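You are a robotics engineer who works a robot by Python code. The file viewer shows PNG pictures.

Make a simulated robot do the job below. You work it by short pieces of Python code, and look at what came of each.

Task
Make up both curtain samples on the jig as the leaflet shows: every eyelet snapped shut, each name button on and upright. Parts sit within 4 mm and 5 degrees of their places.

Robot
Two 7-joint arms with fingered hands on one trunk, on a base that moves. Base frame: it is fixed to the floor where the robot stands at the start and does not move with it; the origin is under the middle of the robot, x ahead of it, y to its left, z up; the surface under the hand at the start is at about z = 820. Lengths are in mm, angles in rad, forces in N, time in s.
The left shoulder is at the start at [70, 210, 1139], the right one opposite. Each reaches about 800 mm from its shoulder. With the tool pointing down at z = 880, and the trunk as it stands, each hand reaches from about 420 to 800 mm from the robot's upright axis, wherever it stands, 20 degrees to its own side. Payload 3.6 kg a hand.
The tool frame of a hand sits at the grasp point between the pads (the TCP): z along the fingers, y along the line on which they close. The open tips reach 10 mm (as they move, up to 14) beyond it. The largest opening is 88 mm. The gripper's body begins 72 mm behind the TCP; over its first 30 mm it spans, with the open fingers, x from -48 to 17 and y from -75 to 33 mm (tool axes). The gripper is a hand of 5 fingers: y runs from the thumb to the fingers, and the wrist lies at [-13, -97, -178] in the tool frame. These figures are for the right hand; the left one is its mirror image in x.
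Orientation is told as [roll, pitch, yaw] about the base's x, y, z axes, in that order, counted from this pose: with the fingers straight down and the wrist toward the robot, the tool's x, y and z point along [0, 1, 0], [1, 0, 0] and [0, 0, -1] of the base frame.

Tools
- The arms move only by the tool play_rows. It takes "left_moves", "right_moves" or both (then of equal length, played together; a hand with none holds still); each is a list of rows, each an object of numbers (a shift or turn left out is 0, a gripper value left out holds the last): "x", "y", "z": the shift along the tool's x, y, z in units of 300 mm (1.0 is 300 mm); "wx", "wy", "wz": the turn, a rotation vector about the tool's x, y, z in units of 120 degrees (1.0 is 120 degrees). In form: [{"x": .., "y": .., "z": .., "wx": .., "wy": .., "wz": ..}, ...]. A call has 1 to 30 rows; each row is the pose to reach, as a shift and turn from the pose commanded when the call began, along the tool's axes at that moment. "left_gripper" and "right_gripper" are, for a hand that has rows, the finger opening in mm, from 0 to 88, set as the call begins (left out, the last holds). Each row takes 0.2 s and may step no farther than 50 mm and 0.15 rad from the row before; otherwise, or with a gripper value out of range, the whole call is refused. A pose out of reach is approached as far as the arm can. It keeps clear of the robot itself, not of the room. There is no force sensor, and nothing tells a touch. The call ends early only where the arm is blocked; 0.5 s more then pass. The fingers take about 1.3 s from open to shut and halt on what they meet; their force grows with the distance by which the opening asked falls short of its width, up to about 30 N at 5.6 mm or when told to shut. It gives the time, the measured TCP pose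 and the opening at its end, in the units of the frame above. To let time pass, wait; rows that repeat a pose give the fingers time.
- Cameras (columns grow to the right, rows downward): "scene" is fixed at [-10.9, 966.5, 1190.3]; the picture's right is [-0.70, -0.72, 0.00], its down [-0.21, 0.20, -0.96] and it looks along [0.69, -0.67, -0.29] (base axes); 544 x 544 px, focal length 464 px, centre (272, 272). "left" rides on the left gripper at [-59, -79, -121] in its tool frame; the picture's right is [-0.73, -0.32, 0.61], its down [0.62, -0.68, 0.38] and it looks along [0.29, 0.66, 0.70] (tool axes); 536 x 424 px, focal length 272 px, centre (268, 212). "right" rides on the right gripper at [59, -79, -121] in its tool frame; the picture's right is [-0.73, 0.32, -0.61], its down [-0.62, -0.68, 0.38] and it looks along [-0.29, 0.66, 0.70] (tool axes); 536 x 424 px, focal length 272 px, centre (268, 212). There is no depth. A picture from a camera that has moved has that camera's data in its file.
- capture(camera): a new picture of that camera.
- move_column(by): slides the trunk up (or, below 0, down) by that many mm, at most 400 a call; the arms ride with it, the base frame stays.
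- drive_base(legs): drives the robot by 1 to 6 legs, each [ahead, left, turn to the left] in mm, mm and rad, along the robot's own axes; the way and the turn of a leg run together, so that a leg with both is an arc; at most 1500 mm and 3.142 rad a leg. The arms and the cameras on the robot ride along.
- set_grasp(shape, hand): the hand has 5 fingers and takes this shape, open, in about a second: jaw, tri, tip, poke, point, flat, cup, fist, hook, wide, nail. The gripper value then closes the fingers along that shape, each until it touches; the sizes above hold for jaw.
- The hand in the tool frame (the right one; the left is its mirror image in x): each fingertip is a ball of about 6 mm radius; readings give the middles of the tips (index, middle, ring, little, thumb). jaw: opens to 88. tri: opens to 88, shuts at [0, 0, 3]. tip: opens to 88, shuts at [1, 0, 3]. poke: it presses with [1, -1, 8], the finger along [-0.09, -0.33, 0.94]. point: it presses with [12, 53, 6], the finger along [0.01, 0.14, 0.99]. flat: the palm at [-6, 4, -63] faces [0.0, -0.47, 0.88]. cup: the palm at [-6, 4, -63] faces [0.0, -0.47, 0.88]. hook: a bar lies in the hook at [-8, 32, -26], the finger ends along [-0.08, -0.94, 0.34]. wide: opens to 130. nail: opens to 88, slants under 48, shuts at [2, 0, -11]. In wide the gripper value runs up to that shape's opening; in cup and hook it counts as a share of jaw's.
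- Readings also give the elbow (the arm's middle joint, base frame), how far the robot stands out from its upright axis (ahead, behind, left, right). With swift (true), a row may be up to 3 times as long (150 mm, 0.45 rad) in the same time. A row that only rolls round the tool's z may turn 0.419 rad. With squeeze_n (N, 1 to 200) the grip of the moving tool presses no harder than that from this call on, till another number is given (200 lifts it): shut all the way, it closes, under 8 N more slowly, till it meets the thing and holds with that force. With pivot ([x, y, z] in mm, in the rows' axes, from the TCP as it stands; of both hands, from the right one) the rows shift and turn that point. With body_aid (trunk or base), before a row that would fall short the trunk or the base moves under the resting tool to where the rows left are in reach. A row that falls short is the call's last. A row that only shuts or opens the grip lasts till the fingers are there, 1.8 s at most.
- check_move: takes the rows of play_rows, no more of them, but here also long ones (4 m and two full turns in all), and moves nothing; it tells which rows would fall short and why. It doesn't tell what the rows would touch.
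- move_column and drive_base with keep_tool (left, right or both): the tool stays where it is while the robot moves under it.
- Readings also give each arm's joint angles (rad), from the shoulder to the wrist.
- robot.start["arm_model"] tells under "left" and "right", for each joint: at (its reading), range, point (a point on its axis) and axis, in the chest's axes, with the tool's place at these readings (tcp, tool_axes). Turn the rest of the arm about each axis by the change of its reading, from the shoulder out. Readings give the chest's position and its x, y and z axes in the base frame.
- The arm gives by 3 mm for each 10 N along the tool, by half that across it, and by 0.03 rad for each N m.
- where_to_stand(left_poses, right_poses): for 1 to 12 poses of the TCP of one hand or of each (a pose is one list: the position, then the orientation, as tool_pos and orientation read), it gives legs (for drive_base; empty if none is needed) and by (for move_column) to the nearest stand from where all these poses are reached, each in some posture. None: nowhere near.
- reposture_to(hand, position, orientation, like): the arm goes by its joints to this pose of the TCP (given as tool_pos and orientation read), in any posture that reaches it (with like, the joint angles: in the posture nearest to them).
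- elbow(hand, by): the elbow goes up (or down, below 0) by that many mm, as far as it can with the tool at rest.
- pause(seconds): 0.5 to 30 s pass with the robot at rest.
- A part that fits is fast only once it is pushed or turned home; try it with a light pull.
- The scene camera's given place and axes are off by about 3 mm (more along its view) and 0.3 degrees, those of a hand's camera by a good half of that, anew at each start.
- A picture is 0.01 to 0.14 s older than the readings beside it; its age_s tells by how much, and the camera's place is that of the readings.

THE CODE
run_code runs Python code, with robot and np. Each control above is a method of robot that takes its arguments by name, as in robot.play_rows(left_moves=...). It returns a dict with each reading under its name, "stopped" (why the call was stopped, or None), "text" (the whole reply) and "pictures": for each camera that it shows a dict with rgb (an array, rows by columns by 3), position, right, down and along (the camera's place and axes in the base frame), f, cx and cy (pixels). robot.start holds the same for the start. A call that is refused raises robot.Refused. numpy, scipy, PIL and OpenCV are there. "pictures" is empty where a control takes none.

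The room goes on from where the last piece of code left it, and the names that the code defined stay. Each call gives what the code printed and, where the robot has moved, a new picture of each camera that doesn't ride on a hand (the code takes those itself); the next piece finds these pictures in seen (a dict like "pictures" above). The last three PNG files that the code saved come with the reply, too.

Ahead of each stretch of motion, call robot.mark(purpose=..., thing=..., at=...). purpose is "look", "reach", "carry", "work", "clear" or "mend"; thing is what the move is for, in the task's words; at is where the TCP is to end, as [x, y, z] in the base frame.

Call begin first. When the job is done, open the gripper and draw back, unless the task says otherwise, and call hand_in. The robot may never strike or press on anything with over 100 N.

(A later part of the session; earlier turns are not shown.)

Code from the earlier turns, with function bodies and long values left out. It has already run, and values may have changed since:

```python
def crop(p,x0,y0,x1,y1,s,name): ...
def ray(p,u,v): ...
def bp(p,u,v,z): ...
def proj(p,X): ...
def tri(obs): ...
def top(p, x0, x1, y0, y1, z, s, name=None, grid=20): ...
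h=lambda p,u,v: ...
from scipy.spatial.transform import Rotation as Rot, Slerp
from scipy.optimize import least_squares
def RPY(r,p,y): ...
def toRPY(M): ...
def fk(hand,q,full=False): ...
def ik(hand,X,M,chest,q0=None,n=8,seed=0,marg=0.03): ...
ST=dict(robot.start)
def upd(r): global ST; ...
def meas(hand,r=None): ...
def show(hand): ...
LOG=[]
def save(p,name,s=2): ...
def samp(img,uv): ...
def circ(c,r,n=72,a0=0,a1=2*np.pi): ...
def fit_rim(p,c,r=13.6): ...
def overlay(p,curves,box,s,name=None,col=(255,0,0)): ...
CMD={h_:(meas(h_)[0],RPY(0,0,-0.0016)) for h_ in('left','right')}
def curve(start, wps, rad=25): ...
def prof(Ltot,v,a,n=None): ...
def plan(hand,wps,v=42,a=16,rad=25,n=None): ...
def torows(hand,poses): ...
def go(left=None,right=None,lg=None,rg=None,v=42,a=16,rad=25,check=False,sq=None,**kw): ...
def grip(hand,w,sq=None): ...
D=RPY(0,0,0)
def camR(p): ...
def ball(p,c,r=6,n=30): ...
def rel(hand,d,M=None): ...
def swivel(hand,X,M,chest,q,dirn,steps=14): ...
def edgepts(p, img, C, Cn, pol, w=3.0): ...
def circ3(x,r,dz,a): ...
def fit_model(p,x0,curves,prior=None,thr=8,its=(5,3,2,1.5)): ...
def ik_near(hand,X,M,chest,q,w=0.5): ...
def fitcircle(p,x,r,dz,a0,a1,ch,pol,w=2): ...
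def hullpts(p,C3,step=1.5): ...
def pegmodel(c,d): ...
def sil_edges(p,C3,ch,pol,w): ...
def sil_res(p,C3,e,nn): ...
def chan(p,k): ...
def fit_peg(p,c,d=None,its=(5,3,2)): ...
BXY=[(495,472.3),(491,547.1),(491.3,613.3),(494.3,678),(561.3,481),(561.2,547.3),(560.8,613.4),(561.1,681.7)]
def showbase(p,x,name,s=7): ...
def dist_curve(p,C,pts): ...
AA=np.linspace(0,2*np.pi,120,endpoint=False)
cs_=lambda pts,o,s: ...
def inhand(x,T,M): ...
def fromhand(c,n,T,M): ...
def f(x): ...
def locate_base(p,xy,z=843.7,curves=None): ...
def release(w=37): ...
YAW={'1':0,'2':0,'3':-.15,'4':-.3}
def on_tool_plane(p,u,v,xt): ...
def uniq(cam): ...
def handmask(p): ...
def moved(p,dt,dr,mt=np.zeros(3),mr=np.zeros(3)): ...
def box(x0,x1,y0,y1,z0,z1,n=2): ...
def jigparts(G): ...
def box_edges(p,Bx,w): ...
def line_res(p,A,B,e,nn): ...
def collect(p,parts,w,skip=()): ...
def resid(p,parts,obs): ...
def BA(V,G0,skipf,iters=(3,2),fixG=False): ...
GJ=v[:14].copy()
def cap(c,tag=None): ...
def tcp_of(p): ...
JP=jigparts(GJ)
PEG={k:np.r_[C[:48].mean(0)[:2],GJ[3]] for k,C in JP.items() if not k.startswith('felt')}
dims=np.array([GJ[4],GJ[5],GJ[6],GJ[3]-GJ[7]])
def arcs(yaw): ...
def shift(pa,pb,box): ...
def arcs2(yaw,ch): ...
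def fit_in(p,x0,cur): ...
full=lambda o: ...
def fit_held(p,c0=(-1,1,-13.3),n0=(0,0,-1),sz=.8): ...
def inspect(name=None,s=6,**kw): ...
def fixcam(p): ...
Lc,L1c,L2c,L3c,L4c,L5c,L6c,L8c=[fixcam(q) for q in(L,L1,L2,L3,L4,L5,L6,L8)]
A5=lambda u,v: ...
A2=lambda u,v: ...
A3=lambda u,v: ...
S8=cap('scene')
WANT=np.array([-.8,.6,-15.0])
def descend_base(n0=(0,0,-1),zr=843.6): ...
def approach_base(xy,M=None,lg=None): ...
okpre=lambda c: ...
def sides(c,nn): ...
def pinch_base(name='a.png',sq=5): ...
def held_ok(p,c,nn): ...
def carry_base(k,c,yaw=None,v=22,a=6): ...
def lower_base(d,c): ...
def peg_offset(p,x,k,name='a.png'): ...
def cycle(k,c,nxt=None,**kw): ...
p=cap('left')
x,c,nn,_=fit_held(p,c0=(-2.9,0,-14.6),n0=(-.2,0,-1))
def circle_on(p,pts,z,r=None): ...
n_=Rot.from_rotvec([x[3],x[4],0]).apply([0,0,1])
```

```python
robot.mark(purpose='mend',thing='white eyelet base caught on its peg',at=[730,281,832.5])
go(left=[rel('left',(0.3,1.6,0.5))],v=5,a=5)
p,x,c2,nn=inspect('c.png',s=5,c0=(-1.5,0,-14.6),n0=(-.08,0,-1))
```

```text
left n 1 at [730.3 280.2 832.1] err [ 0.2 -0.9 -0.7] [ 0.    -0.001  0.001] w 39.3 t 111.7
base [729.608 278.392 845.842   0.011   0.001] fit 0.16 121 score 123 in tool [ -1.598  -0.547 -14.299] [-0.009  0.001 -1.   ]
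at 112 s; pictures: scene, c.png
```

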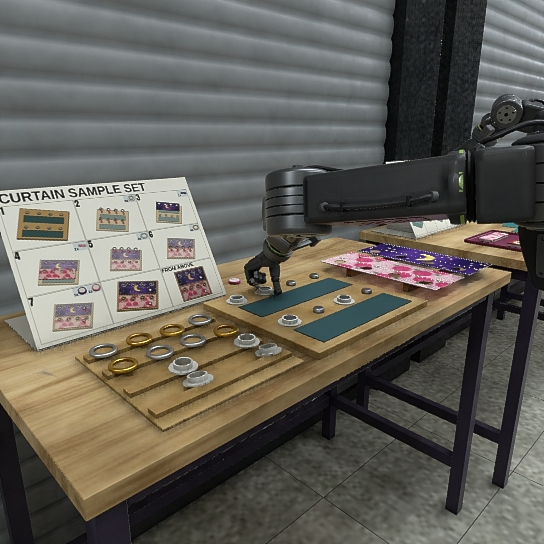

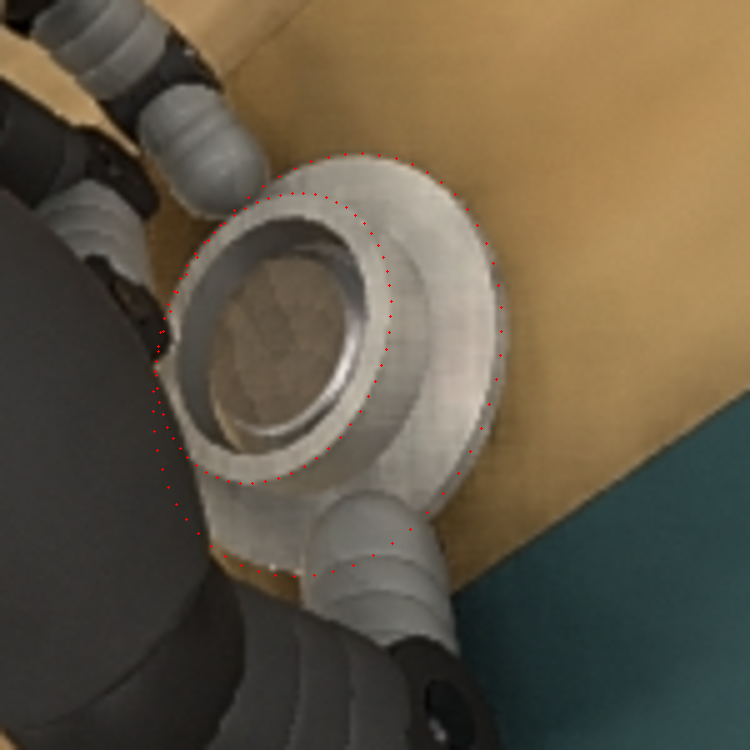

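```python
release(47)
def fit_free(p,x0,prior=None):
    return fit_model(p,x0,[(12.7,0,-180,176,'white',1),(23.3,-8.1,-170,60,'rb',1)],prior=prior,its=(3,2,1.5))
c_,_=fit_rim(L5c,[515,475,841.5],14.1);x0=np.r_[c_,0,.2]
xt,e,n=fit_free(L5c,x0,(x0,np.array([9,9,1,.3,.3])));print(xt,e,n);showbase(L5c,xt,'a.png',5)
def tool_for(x,yaw):
    n=Rot.from_rotvec([x[3],x[4],0]).apply([0,0,1]);M=Rot.from_rotvec([x[3],x[4],0]).as_matrix()@RPY(0,0,yaw);return x[:3]-M@WANT,M,n
Xg,Mg,n=tool_for(xt,-1.5);print(Xg,toRPY(Mg))
r=go(left=[rel('left',(0,0,36)),(Xg+37*n,Mg)],check=True)
```

```text
left w 47.6 [[-0.5, 28.3, -10.1], [7.2, -1.8, -45.5], [21.8, -5.0, -51.7], [31.2, -5.9, -56.2], [0.1, -30.0, -11.3]] [729.1, 280.4, 832.9] t 113.2
[513.572 475.321 841.554   0.003   0.241] 0.15022430088471192 135
[510.723 476.028 826.81 ] [-0.24   0.02  -1.502]
every row is in reach
left fingertips at the last pose, as now bent (base frame): [[523.0, 447.0, 872.0], [537.0, 478.0, 906.0], [552.0, 482.0, 908.0], [562.0, 484.0, 910.0], [520.0, 506.0, 874.0]]
at 113 s; pictures: scene, a.png
```

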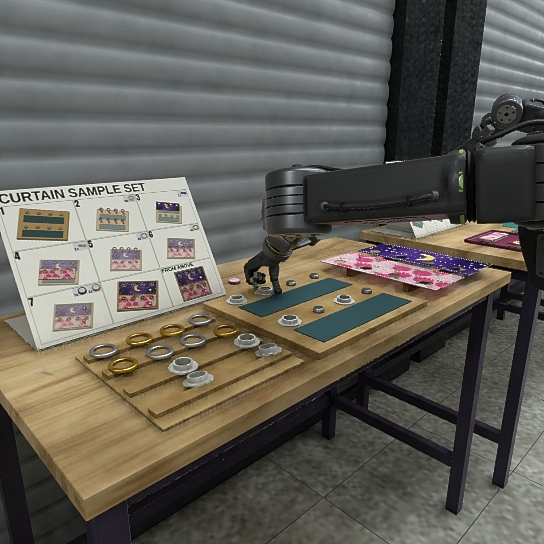

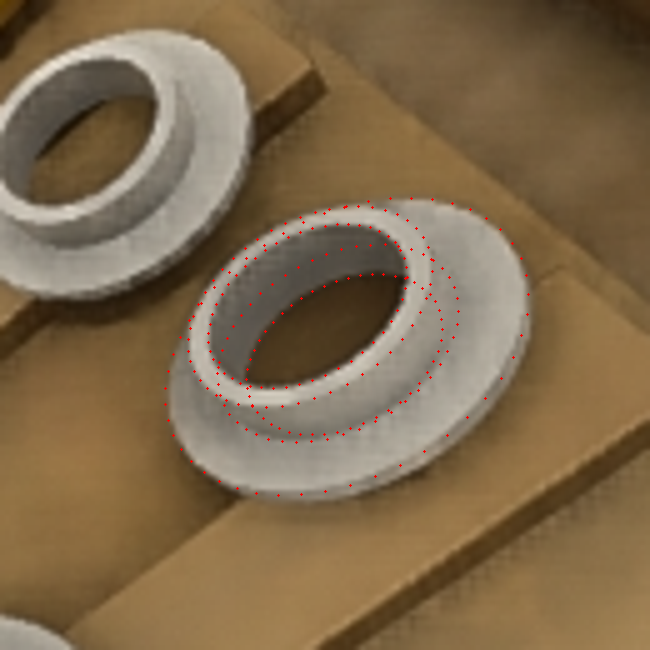

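```python
def descend_tilt():
    M=CMD['left'][1]
    p,x,c,nn=inspect('b.png',c0=WANT+[0,0,37],sz=.8,s=4)
    d=M@(c-WANT);print('move',d);assert p['score']>90 and np.abs(c-WANT-[0,0,37]).max()<4.5 and nn[2]<-.997
    go(left=[rel('left',M@np.r_[(c-WANT)[:2],20]),rel('left',d)],v=14,a=8)
    p,x,c,nn=inspect('c.png',c0=WANT,s=5);return c
robot.mark(purpose='reach',thing='white eyelet base leaning on its rail',at=list(Xg))
go(left=[rel('left',(0,0,36)),(Xg+37*n,Mg)],v=44,a=16);show('left')
c=descend_tilt()
if okpre(c): c,nn=pinch_base()
```

```text
left n 14 at [519.5 474.5 862.4] err [-0.1 -1.4 -0.3] [-0.001  0.002 -0.001] w 48.1 t 116.5
left [519.5, 474.5, 862.4] [-0.242, 0.019, -1.503] w 48.1 q [1.288, 1.122, -1.525, 1.534, 2.136, -1.293, -1.169] elb [295.1, 664.8, 1097.7] chest [72.6, 189.5, 1144.2] t 116.5
base [512.834 475.291 843.062   0.002   0.242] fit 0.11 125 score 221 in tool [-1.343 -0.266 21.794] [ 0.001 -0.001 -1.   ]
move [ -9.374   0.953 -35.582]
left n 5 at [509.7 477.7 827.9] err [-0.5  0.8  0.7] [ 0.     0.004 -0.   ] w 48.1 t 118.0
base [511.958 474.047 842.537   0.008   0.237] fit 0.12 98 score 150 in tool [ -1.649   1.011 -14.944] [-0.007  0.004 -1.   ]
left w 39.8 [[-1.6, 25.0, -10.8], [6.9, -2.7, -45.8], [20.7, -6.0, -51.9], [30.1, -6.0, -56.4], [-0.8, -26.4, -11.2]] [509.8, 477.5, 828.2] t 119.3
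base [512.008 474.976 842.72    0.01    0.239] fit 0.17 100 score 139 in tool [ -1.629  -0.073 -14.759] [-0.005  0.006 -1.   ]
flange top below tip centres: index 4.3 thumb 4.4; index side z -6.5 radial 25.1 26.3
at 119 s; pictures: scene, b.png, c.png, a.png
```

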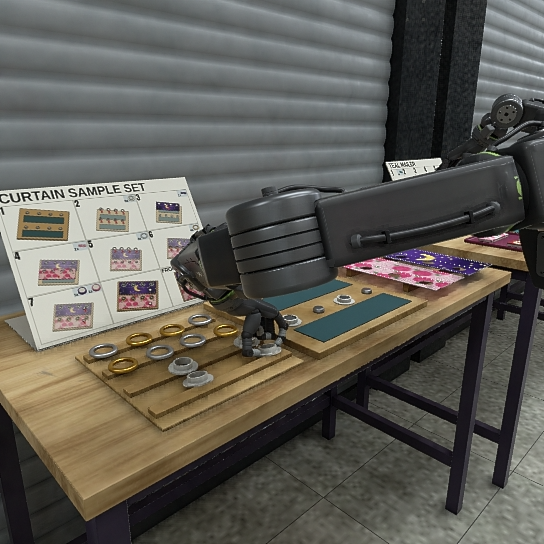

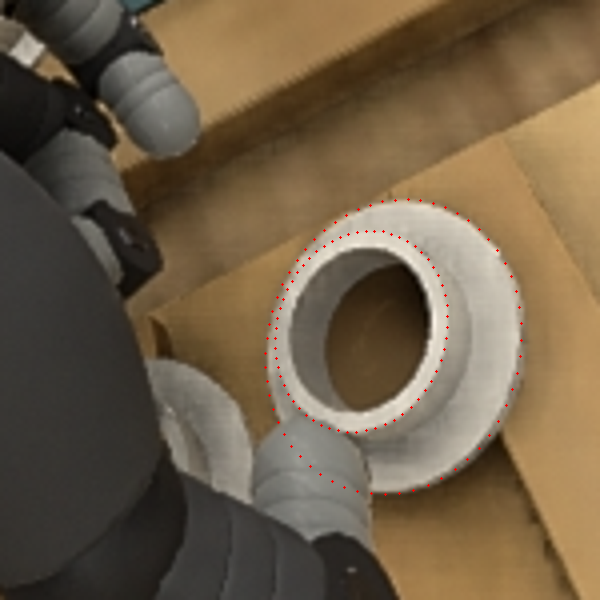

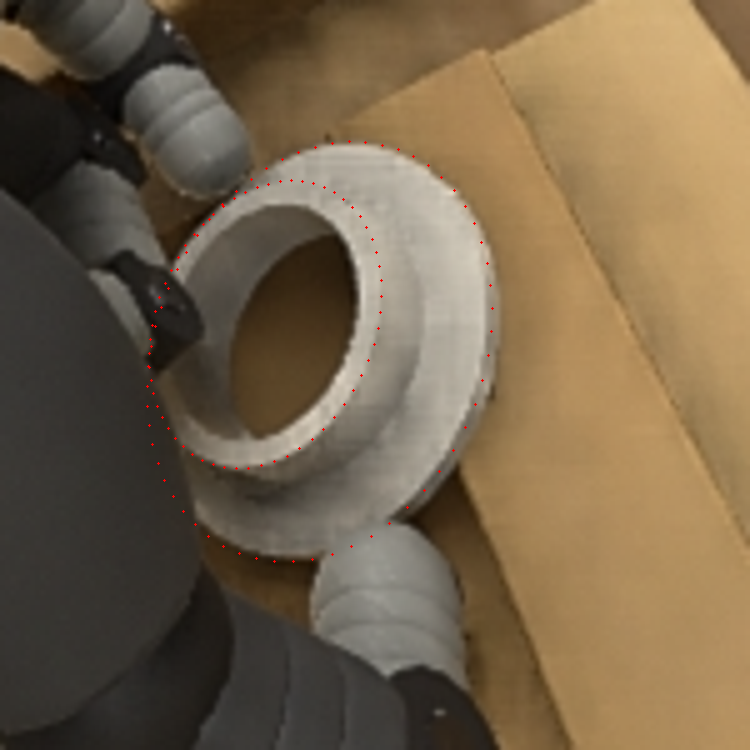

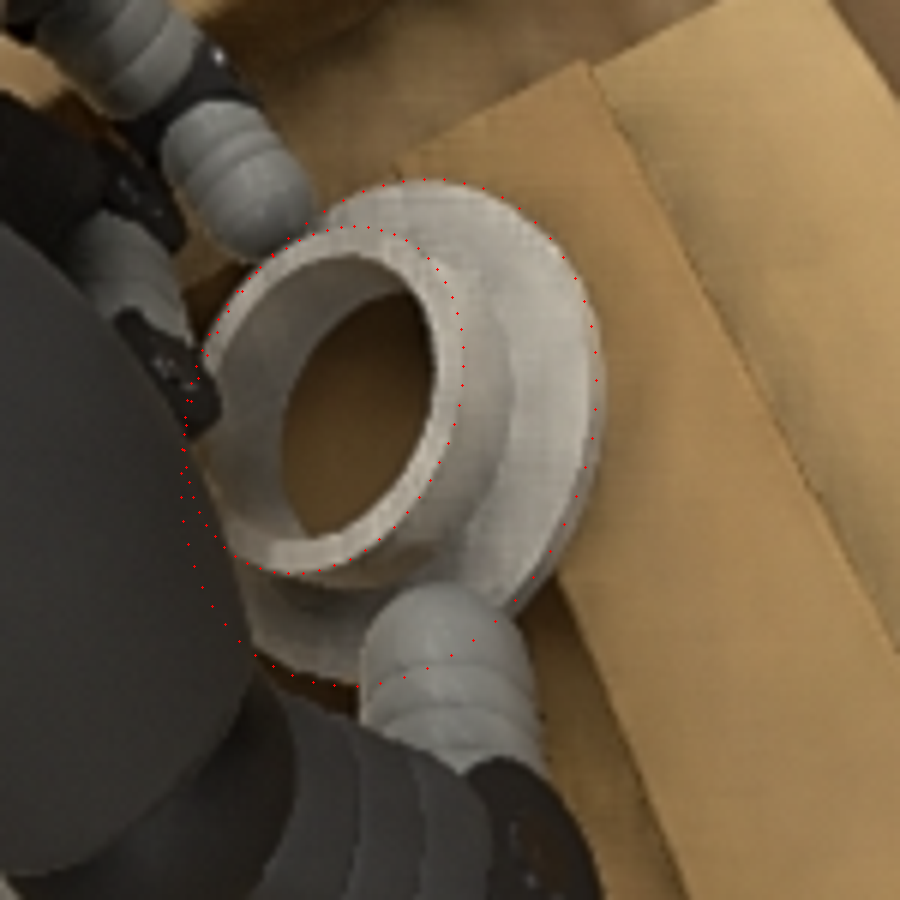

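```python
DONE={'F1','F3','B1','B2'}
def localize(p,skip=(),verbose=True):
    chan(p,'rmb');chan(p,'white');handmask(p);v=np.zeros(6);H,W=p['rgb'].shape[:2]
    for w in(3,2):
        q=moved(p,v[:3],v[3:]);O=collect(q,JP,w,tuple(DONE)+tuple(skip));Bs=[]
        for k in DONE:
            xx=np.r_[PEG[k][:2],GJ[7]+10.7,0,0];a=np.radians(np.arange(0,360,6));C=circ3(xx,12.7,0,a)
            if ((C-q['position'])@q['along']).min()<40:continue
            u=proj(q,C)
            if u.min()<4 or u[:,0].max()>W-4 or u[:,1].max()>H-4 or handmask(p)[u[:,1].astype(int),u[:,0].astype(int)].any():continue
            e,nn,st=edgepts(q,chan(p,'white'),C,circ3(xx,13.2,0,a),1,w);ok=st>10;Bs.append((C[ok],e[ok],nn[ok]))
        def f(v):
            q=moved(p,v[:3],v[3:]);r_=np.concatenate([resid(q,JP,O)/.6]+[((proj(q,C)-e)*nn).sum(1)/2.5 for C,e,nn in Bs])
            return np.r_[np.sign(r_)*np.sqrt(np.log1p(r_*r_*2)/2),v/np.r_[[.9]*3,[.002]*3]]
        s=least_squares(f,v,x_scale='jac');v=s.x
    sd=np.sqrt(np.diag(np.linalg.inv(s.jac.T@s.jac)))
    q=moved(p,v[:3],v[3:]);T,M=tcp_of(p);Rr=Rot.from_rotvec(v[3:]).as_matrix();q['TM']=(q['position']+Rr@(T-p['position']),Rr@M)
    if verbose:print('loc',sorted(set(k for k,_,_ in O)),len(Bs),v,'sd',sd[:3],'TCP',q['TM'][0])
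    return q
def carry_base(k,c,yaw=None,v=22,a=6):
    M=RPY(0,0,YAW[k[1]] if yaw is None else yaw);Xt=np.r_[PEG[k][:2]-(M@c)[:2],849]
    robot.mark(purpose='carry',thing='white eyelet base',at=[Xt[0],Xt[1],832.5])
    go(left=[((*CMD['left'][0][:2],864),CMD['left'][1]),((*Xt[:2],864),M),(Xt,M)],v=v,a=a)
    p=localize(cap('left'),skip=(k,));x,c2,nn,p['score']=fit_held(p,c0=c,sz=.4);sides(c2,nn)
    overlay(p,[pegmodel(PEG[k],dims),circ3(x,15.5,0,AA[::2]),circ3(x,23.3,-8.1,AA[::2])],(210,190,360,340),5,'a.png')
    assert held_ok(p,c2,nn),'hold'
    bore=x[:3]-10.8*Rot.from_rotvec([x[3],x[4],0]).apply([0,0,1]);d=PEG[k][:2]-bore[:2];print('offset',d);return p,d
def lower_base(d,c):
    go(left=[rel('left',(d[0],d[1],-5)),rel('left',(d[0],d[1],832.5-CMD['left'][0][2]))],v=8,a=6)
    p=localize(cap('left'));x,c2,nn,p['score']=fit_held(p,c0=c)
    overlay(p,[circ3(x,15.5,0,AA[::2]),circ3(x,23.3,-8.1,AA[::2])],(210,190,360,340),5,'c.png')
    return held_ok(p,c2,nn) and x[2]<848.5
p,d=carry_base('F4',c,yaw=-1.1)
```

```text
left n 23 at [572.4 107.5 849.8] err [ 0.6 -0.9  0.8] [0.001 0.002 0.   ] w 34.4 t 125.1
loc ['feltB', 'feltF'] 0 [-0.466  0.883 -0.782  0.001  0.     0.001] sd [0.18  0.314 0.244] TCP [572.679 107.694 849.348]
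base [573.749 105.138 864.113  -0.032  -0.009] fit 0.34 23 score 5 in tool [ -0.176   2.734 -14.77 ] [ 0.008 -0.035 -0.999]
flange top below tip centres: index 3.4 thumb 5.7; index side z -7.5 radial 18.9 26.6
Traceback (most recent call last):
  File "code60", line 33, in <module>
    p,d=carry_base('F4',c,yaw=-1.1)
        ~~~~~~~~~~^^^^^^^^^^^^^^^^^
  File "code60", line 26, in carry_base
    assert held_ok(p,c2,nn),'hold'
           ~~~~~~~^^^^^^^^^
AssertionError: hold
at 125 s; pictures: scene, a.png
```

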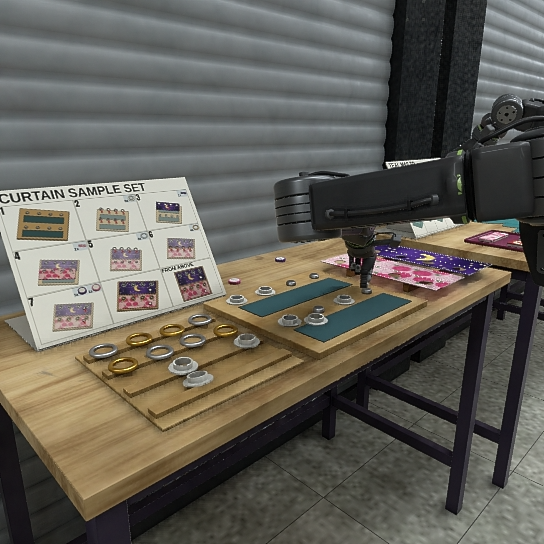

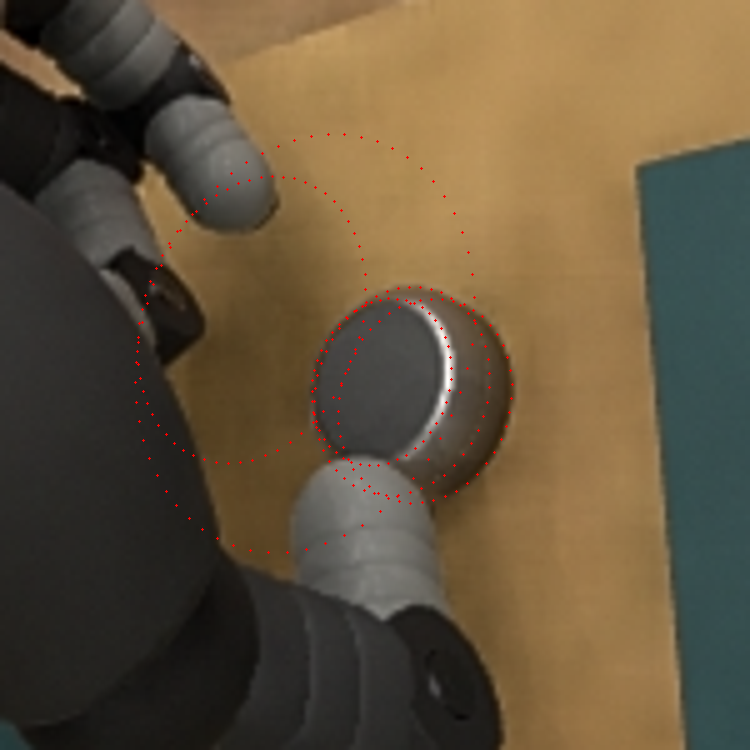

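```python
S9=cap('scene');crop(S9,270,295,350,345,14,'b.png')
Sc=dict(S9);Sc['position']=S9['position']+np.array([1.8,2.0,-1.3])
a,_=fit_rim(Sc,PEG['F1']+[0,0,1.8],14.1);g=bp(Sc,316,315.5,847);b,sc=fit_rim(Sc,g,14.1);print(a,b,sc);est=b-a+PEG['F1']+[0,0,1.8];print(est)
```

```text
[565.693 364.054 845.634] [533.448 325.04  847.   ] 44.436350367466034
[537.434 323.88  847.   ]
at 125 s; pictures: b.png
```

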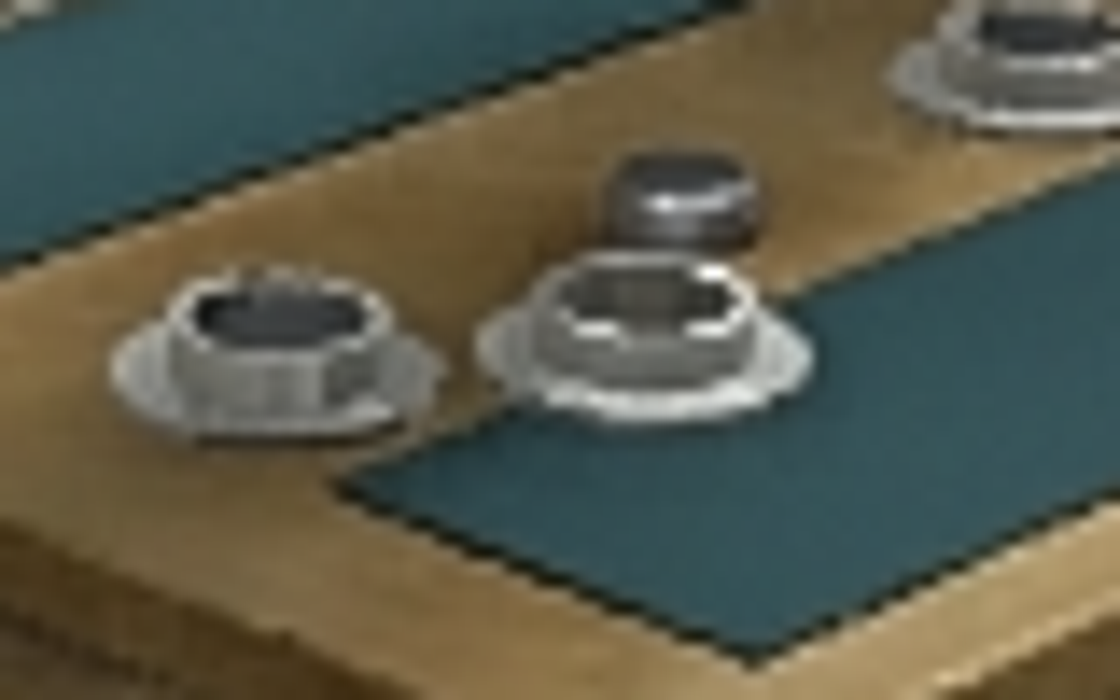

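```python
Mg=RPY(0,.02,-.35)
robot.mark(purpose='mend',thing='white eyelet base that slipped onto the felt',at=[536,324,833])
go(left=[rel('left',(0,0,20)),((536,324,870),Mg)],v=44,a=16,lg=47)
p=localize(cap('left'));T,M=tcp_of(p);x,c,nn,sc=fit_held(p,c0=(-.8,.6,T[2]-847.4),sz=.5);showbase(p,x,'b.png',5)
```

```text
left n 9 at [535.6 323.5 869.8] err [-0.4 -0.5 -0.2] [-0.003  0.002  0.001] w 47.8 t 127.5
loc ['B3', 'F2', 'feltB', 'feltF'] 2 [ 0.833  0.73   0.346  0.001 -0.001 -0.002] sd [0.125 0.281 0.199] TCP [536.335 323.243 870.017]
base [536.216 325.477 847.475   0.005  -0.007] fit 0.11 102 score 187 in tool [ 2.07  -0.451 22.553] [-0.007 -0.024 -1.   ]
at 127 s; pictures: scene, b.png
```

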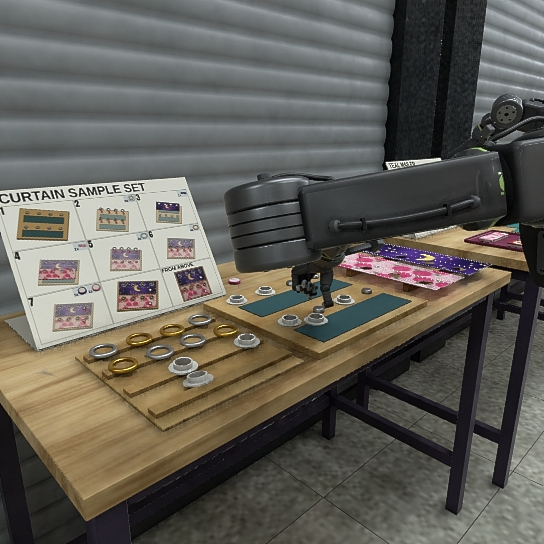

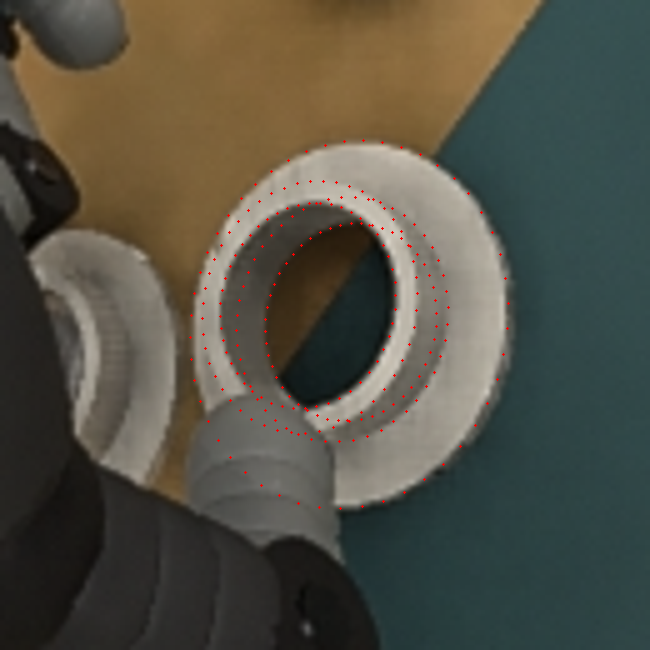

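```python
M=CMD['left'][1];W2=np.array([-.8,.6,-14.7]);d=M@(c-W2)
go(left=[rel('left',(d[0],d[1],-20)),rel('left',d)],v=14,a=8)
p,x,c,nn=inspect(c0=W2);sides(c,nn)
if abs(c[0]+.8)<1.4 and abs(c[1]-.6)<1.6:
    grip('left',35,sq=12);p,x,c,nn=inspect('a.png',c0=W2);sides(c,nn)
```

```text
left n 5 at [534.4 327.3 833.3] err [-0.9 -0.   0.5] [-0.002  0.002  0.001] w 47.8 t 129.0
base [536.292 325.365 848.016   0.005   0.   ] fit 0.11 102 score 165 in tool [ -2.199  -0.262 -14.692] [-0.006 -0.02  -1.   ]
flange top below tip centres: index 3.4 thumb 4.5; index side z -7.1 radial 30.3 30.2
left w 40.1 [[-0.4, 25.8, -11.3], [7.6, -2.3, -43.9], [20.6, -6.7, -50.1], [30.6, -7.1, -54.4], [0.1, -25.9, -12.2]] [534.1, 327.3, 833.2] t 130.1
base [537.139 324.838 847.89    0.004   0.02 ] fit 0.1 101 score 150 in tool [ -2.242   1.023 -14.757] [ 0.002 -0.001 -1.   ]
flange top below tip centres: index 4.6 thumb 5.6; index side z -6.7 radial 24.8 26.9
at 130 s; pictures: scene, a.png
```

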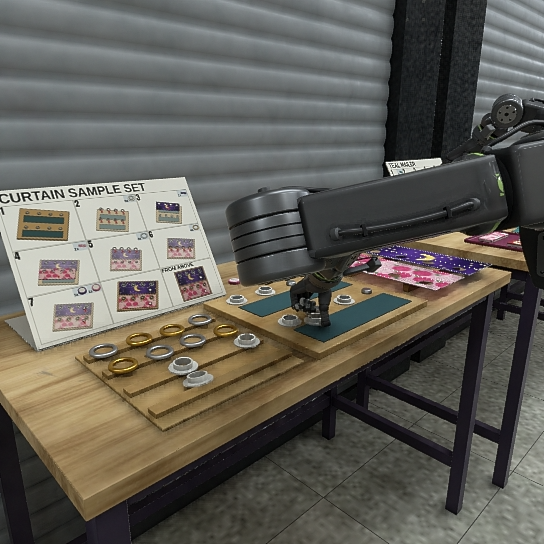

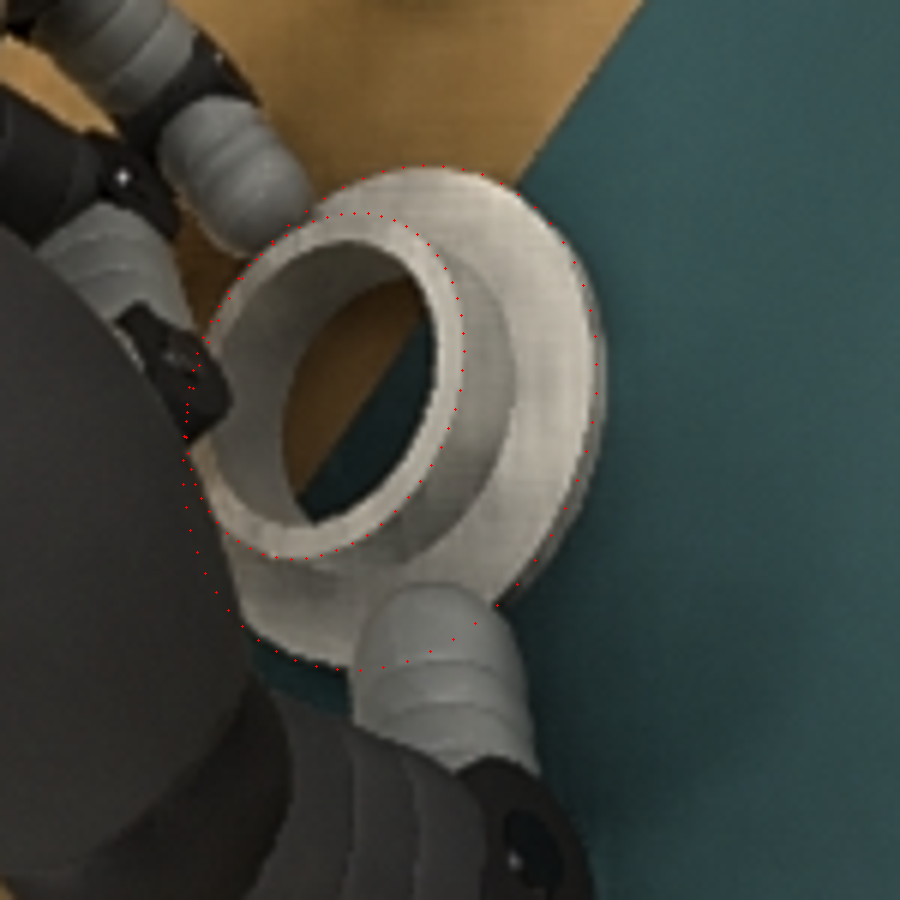

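```python
def carry_base(k,c,yaw=None,v=22,a=6,via=(),zc=858):
    M=RPY(0,0,YAW[k[1]] if yaw is None else yaw);Xt=np.r_[PEG[k][:2]-(M@c)[:2],849]
    robot.mark(purpose='carry',thing='white eyelet base',at=[Xt[0],Xt[1],832.5])
    go(left=[((*CMD['left'][0][:2],zc),CMD['left'][1])]+[((*w,zc),M) for w in via]+[((*Xt[:2],zc),M),(Xt,M)],v=v,a=a)
    p=localize(cap('left'),skip=(k,));x,c2,nn,p['score']=fit_held(p,c0=c,sz=.4);sides(c2,nn)
    overlay(p,[pegmodel(PEG[k],dims),circ3(x,15.5,0,AA[::2]),circ3(x,23.3,-8.1,AA[::2])],(210,190,360,340),5,'a.png')
    assert held_ok(p,c2,nn),'hold'
    bore=x[:3]-10.8*Rot.from_rotvec([x[3],x[4],0]).apply([0,0,1]);d=PEG[k][:2]-bore[:2];print('offset',d);return p,d
p,d=carry_base('F4',c,yaw=-.35,via=[(535,170)],zc=854)
```

```text
left n 15 at [569.1 110.9 849.5] err [-1.   0.7  0.5] [-0.     0.002  0.001] w 38.3 t 133.5
loc ['feltB', 'feltF'] 1 [ 1.003  0.197  0.204  0.001 -0.001 -0.002] sd [0.269 0.246 0.428] TCP [570.225 110.428 849.332]
base [569.635 106.672 863.652   0.052  -0.001] fit 0.16 114 score 149 in tool [ -3.726   0.705 -14.323] [-0.049  0.014 -0.999]
flange top below tip centres: index 4.2 thumb 4.5; index side z -5.9 radial 24.6 26.2
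offset [0.639 0.535]
at 134 s; pictures: scene, a.png
```

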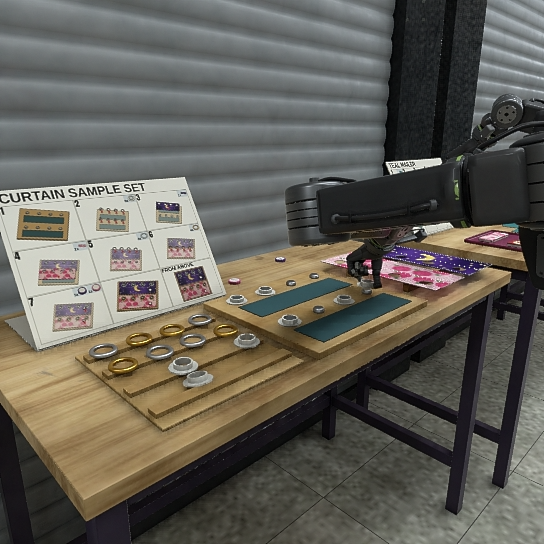

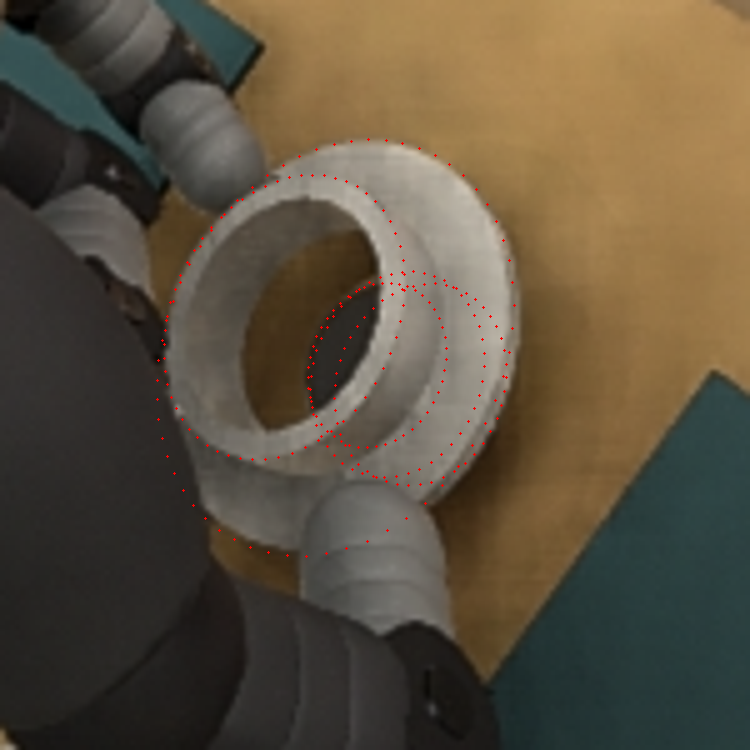

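```python
ok=lower_base(d,np.array([-3.7,.7,-14.3]));print(ok)
if ok:
    release(47);DONE.add('F4')
    q=[p_ for p_ in LOG if p_['cam']=='left' and np.linalg.norm(p_['position']-[481,489,988])<8][-1];q=fixcam({k:v for k,v in q.items() if k!='TM'})
    Sc=dict(S8);Sc['position']=S8['position']+np.array([1.8,2.0,-1.3])
    print(bp(Sc,120+540/7,325+348/7,841.5),bp(Sc,120+1035/7,325+148/7,841.5))
    save(q,'a.png')
```

```text
left n 4 at [570.5 112.  831.2] err [-0.2  1.2 -1.3] [-0.003  0.002  0.003] w 38.3 t 134.8
loc ['feltF'] 1 [-0.841  0.404 -0.803  0.     0.001 -0.001] sd [0.332 0.23  0.409] TCP [570.641 110.888 833.147]
base [570.255 107.345 846.917   0.041  -0.022] fit 0.14 132 score 158 in tool [ -3.47    0.861 -13.767] [-0.046 -0.006 -0.999]
True
left w 46.6 [[-0.4, 28.8, -10.3], [6.6, -3.6, -41.3], [20.6, -5.6, -48.3], [31.4, -5.4, -52.4], [0.1, -29.7, -10.9]] [570.6, 111.7, 831.1] t 136.2
[514.596 617.887 841.5  ] [511.172 475.031 841.5  ]
at 136 s; pictures: scene, c.png, a.png
```

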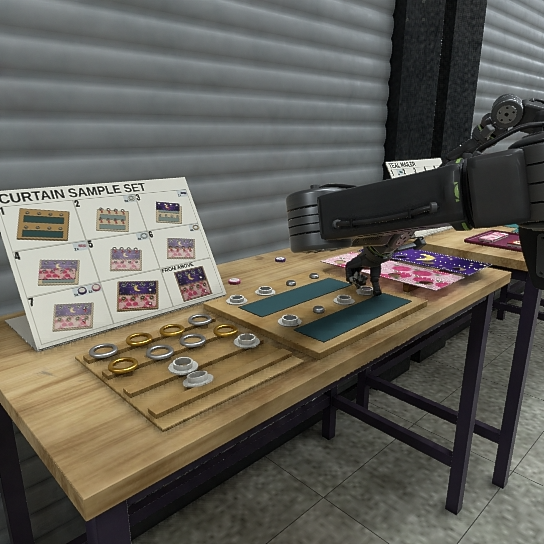

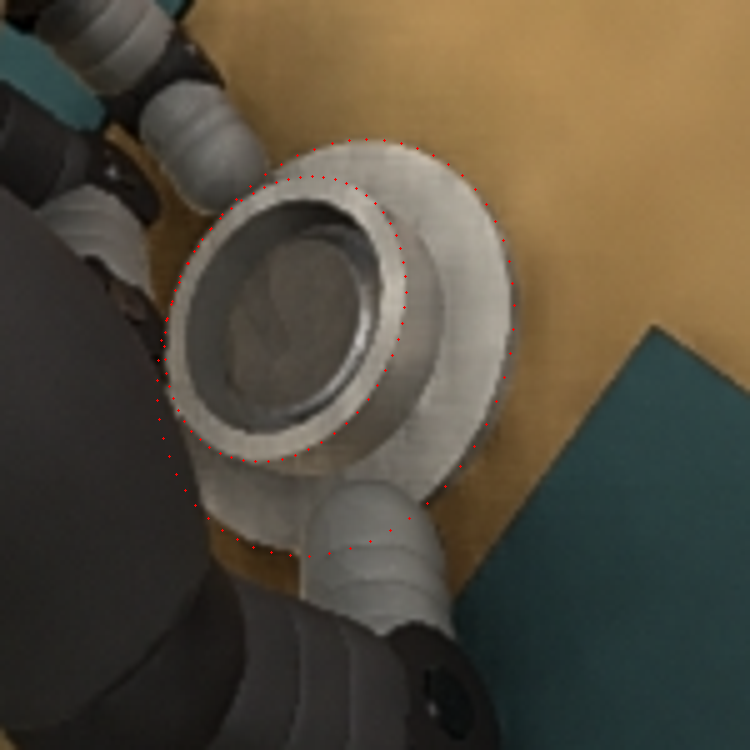

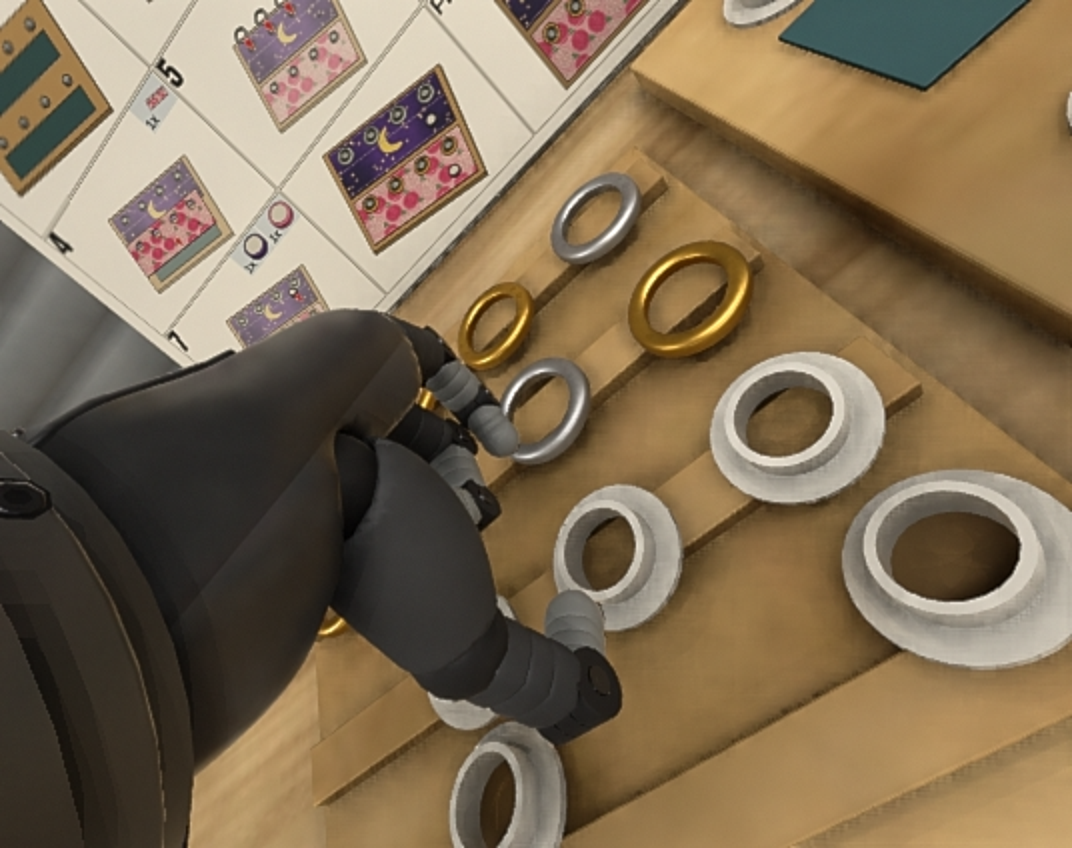

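```python
WANT=np.array([0.3,.6,-15.0])
def approach_base(xy,M=None,lg=None):
    M=D if M is None else M
    robot.mark(purpose='reach',thing='white eyelet base',at=[xy[0],xy[1],829])
    tg=np.r_[np.array(xy)-(M@[.8,2.0,0])[:2],866]
    w=[((*CMD['left'][0][:2],868),CMD['left'][1])] if CMD['left'][0][2]<855 else []
    go(left=w+[(tg,M)],v=44,a=16,lg=lg)
    return descend_base()
okpre=lambda c:abs(c[1]-.7)<1.8 and abs(c[0]-.1)<1.2 and -16.2<c[2]<-14.2
def pinch_base(name='a.png',sq=9):
    grip('left',35,sq=sq);p,x,c,nn=inspect(name,c0=WANT);sides(c,nn);return c,nn
def held_ok(p,c,nn): return ST['left_grip_width']>36.8 and p['score']>80 and abs(c[2]+14)<2.5 and nn[2]<-.99
c=approach_base(BXY[4])
if okpre(c): c,nn=pinch_base()
```

```text
left n 12 at [558.6 480.7 865.3] err [-0.7  0.5 -0.7] [-0.006  0.002 -0.004] w 47.0 t 139.6
base [559.816 480.62  844.697   0.005  -0.005] fit 0.12 123 score 211 in tool [ 0.48   1.076 22.145] [-0.009 -0.006 -1.   ]
move [  0.476   0.18  -37.145]
left n 5 at [558.8 481.1 829.6] err [-1.   0.7  0.7] [-0.006  0.002 -0.004] w 47.0 t 141.1
base [561.052 479.699 844.251   0.014   0.002] fit 0.13 100 score 136 in tool [  0.866   0.102 -15.056] [-0.018  0.002 -1.   ]
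left w 40.4 [[-1.0, 26.6, -9.8], [6.8, -2.7, -45.9], [21.0, -6.3, -51.8], [31.4, -6.2, -55.5], [-1.5, -26.8, -11.0]] [558.7, 481.1, 829.9] t 142.4
base [561.021 479.836 844.558   0.019   0.01 ] fit 0.13 92 score 130 in tool [  0.927   0.157 -15.011] [-0.023  0.011 -1.   ]
flange top below tip centres: index 3.1 thumb 3.8; index side z -6.7 radial 26.4 27.0
at 142 s; pictures: scene, b.png, a.png
```

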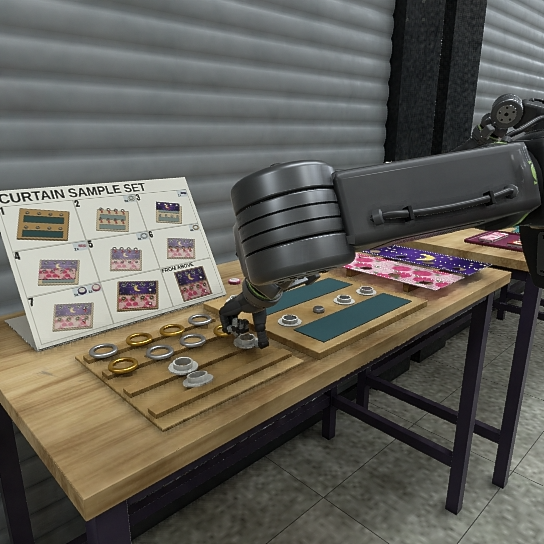

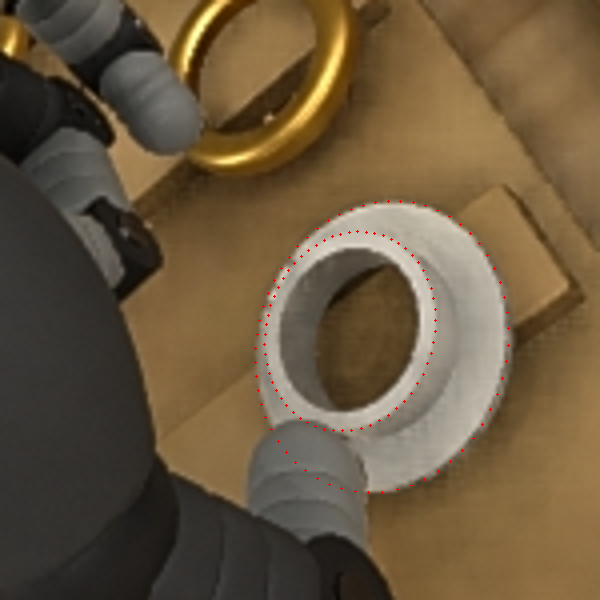

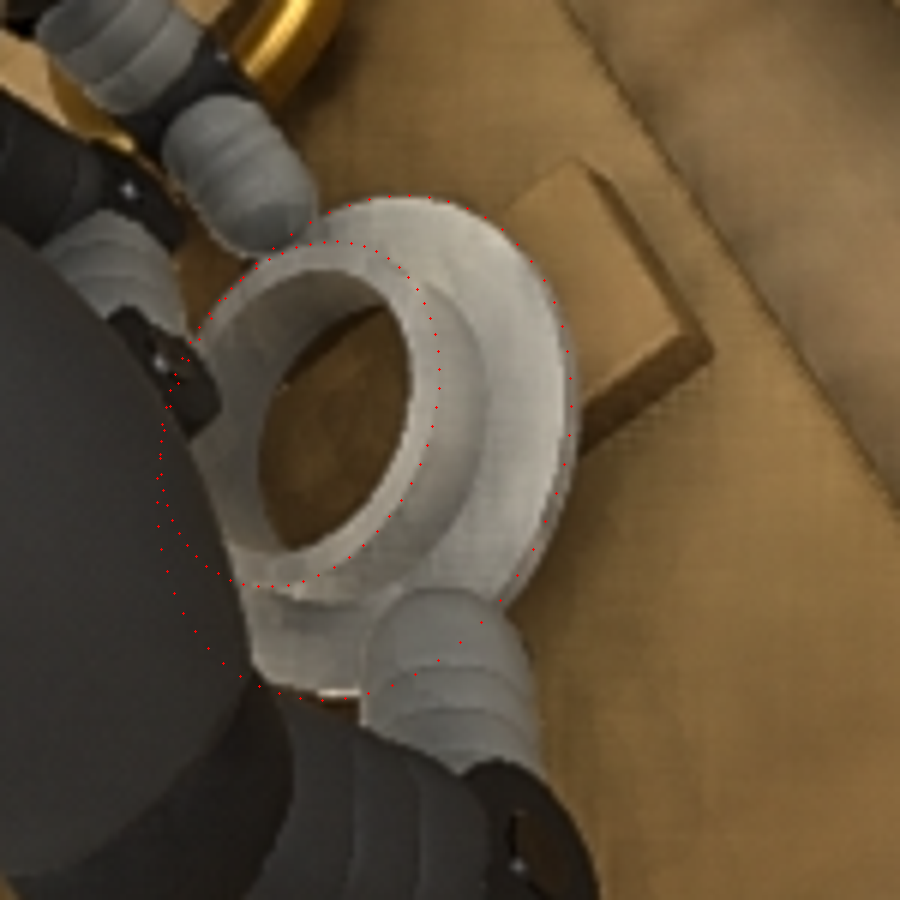

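```python
p,d=carry_base('B4',c,via=[(645,390),(675,170)],zc=855)
c=inhand(*( (lambda r:(r[0],))(fit_held(p,c0=c,sz=.4)) ),*tcp_of(p))[0]
if np.abs(d).max()<4:
    ok=lower_base(d,c);print(ok)
```

```text
left n 25 at [730.6 107.  848.9] err [ 0.4 -0.3 -0.1] [0.002 0.001 0.003] w 40.4 t 148.8
loc ['B3', 'feltB'] 0 [-0.48  -1.033 -0.215 -0.001  0.    -0.001] sd [0.312 0.241 0.356] TCP [730.228 106.978 849.302]
base [730.758 106.946 864.246   0.089  -0.004] fit 0.17 97 score 160 in tool [  0.21    0.513 -14.943] [-0.081  0.022 -0.996]
flange top below tip centres: index 3.5 thumb 3.7; index side z -6.3 radial 26.1 26.6
offset [-0.195  0.24 ]
base [730.758 106.946 864.246   0.089  -0.004] fit 0.17 97 score 160 in tool [  0.21    0.513 -14.943] [-0.081  0.022 -0.996]
left n 4 at [729.1 108.1 832.7] err [-0.9  0.5  0.2] [0.002 0.001 0.003] w 40.2 t 150.0
loc ['B3', 'feltB'] 0 [ 0.138 -1.022 -0.332 -0.001  0.     0.   ] sd [0.302 0.214 0.339] TCP [729.767 107.319 833.545]
base [730.716 108.449 847.958  -0.048   0.043] fit 0.2 85 score 122 in tool [  1.409   0.548 -14.41 ] [ 0.061  0.025 -0.998]
True
at 150 s; pictures: scene, a.png, c.png
```

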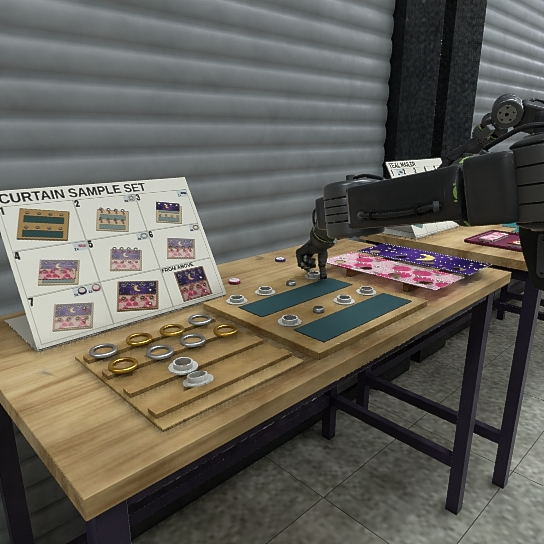

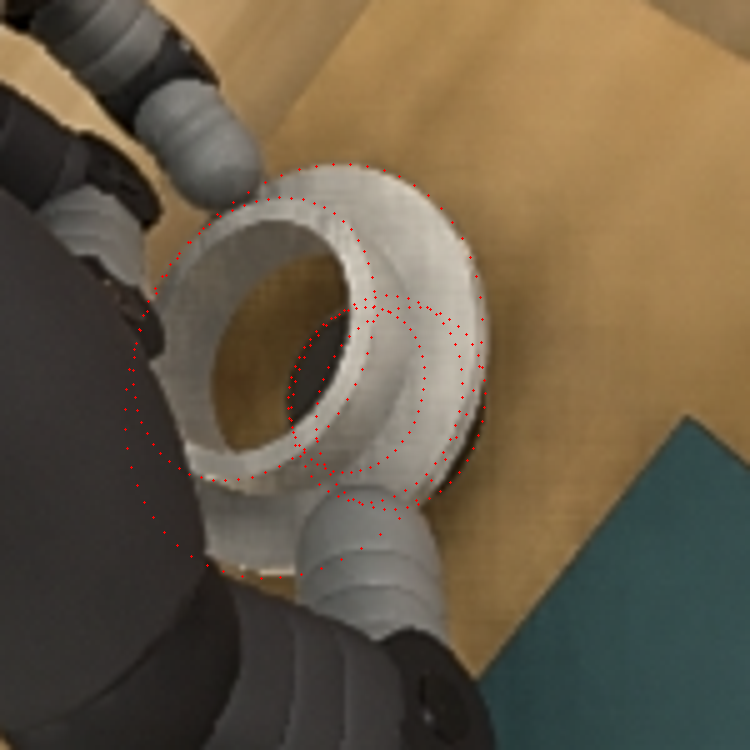

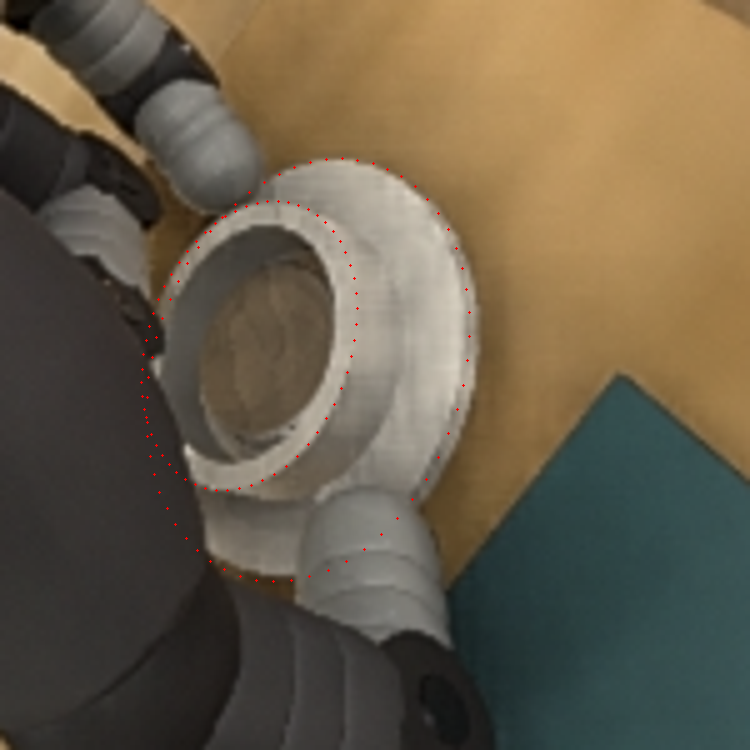

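```python
release(47)
p=localize(cap('left'),skip=('B4',));x,c,nn,sc=fit_held(p,c0=(1,.5,-12.5),sz=1.5)
if x[2]<846.8 and np.hypot(x[3],x[4])<.035:
    DONE.add('B4')
    xt=np.array([517,618.2,841.2,0,.215]);Xg,Mg,n=tool_for(xt,-1.5)
    r=go(left=[rel('left',(0,0,36)),(Xg+37*n,Mg)],v=44,a=16,check=True)
    if 'every row' in r['text']:
        robot.mark(purpose='reach',thing='white eyelet base leaning on its rail',at=list(Xg))
        go(left=[rel('left',(0,0,36)),(Xg+37*n,Mg)],v=44,a=16);show('left')
        p,x,c,nn=inspect('b.png',c0=WANT+[0,0,37],sz=.8,s=5)
```

```text
left w 48.6 [[-1.5, 29.5, -9.0], [6.8, -3.5, -40.6], [21.2, -5.4, -49.7], [30.7, -5.5, -55.9], [0.4, -29.5, -10.4]] [729.7, 107.9, 832.5] t 151.5
loc ['B3', 'feltB'] 0 [-0.059 -0.158  0.244  0.    -0.    -0.   ] sd [0.31  0.213 0.337] TCP [730.745 107.199 833.06 ]
base [730.974 107.837 845.509   0.007  -0.006] fit 0.16 110 score 150 in tool [  0.724   0.029 -12.446] [-0.005 -0.004 -1.   ]
every row is in reach
left fingertips at the last pose, as now bent (base frame): [[524.0, 590.0, 872.0], [536.0, 622.0, 901.0], [552.0, 625.0, 907.0], [563.0, 627.0, 911.0], [521.0, 649.0, 874.0]]
left n 16 at [520.2 619.9 864.1] err [-1.2  1.1  1.3] [0.003 0.002 0.003] w 48.6 t 156.0
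left [520.2, 619.9, 864.1] [-0.216, 0.018, -1.499] w 48.6 q [1.714, 1.119, -2.217, 1.112, 2.512, -1.408, -1.71] elb [296.5, 665.0, 1149.2] chest [73.2, 188.9, 1144.4] t 156.0
base [516.287 617.35  842.267   0.006   0.219] fit 0.13 122 score 204 in tool [-0.957  2.568 21.976] [ 0.005  0.005 -1.   ]
at 156 s; pictures: scene, b.png
```

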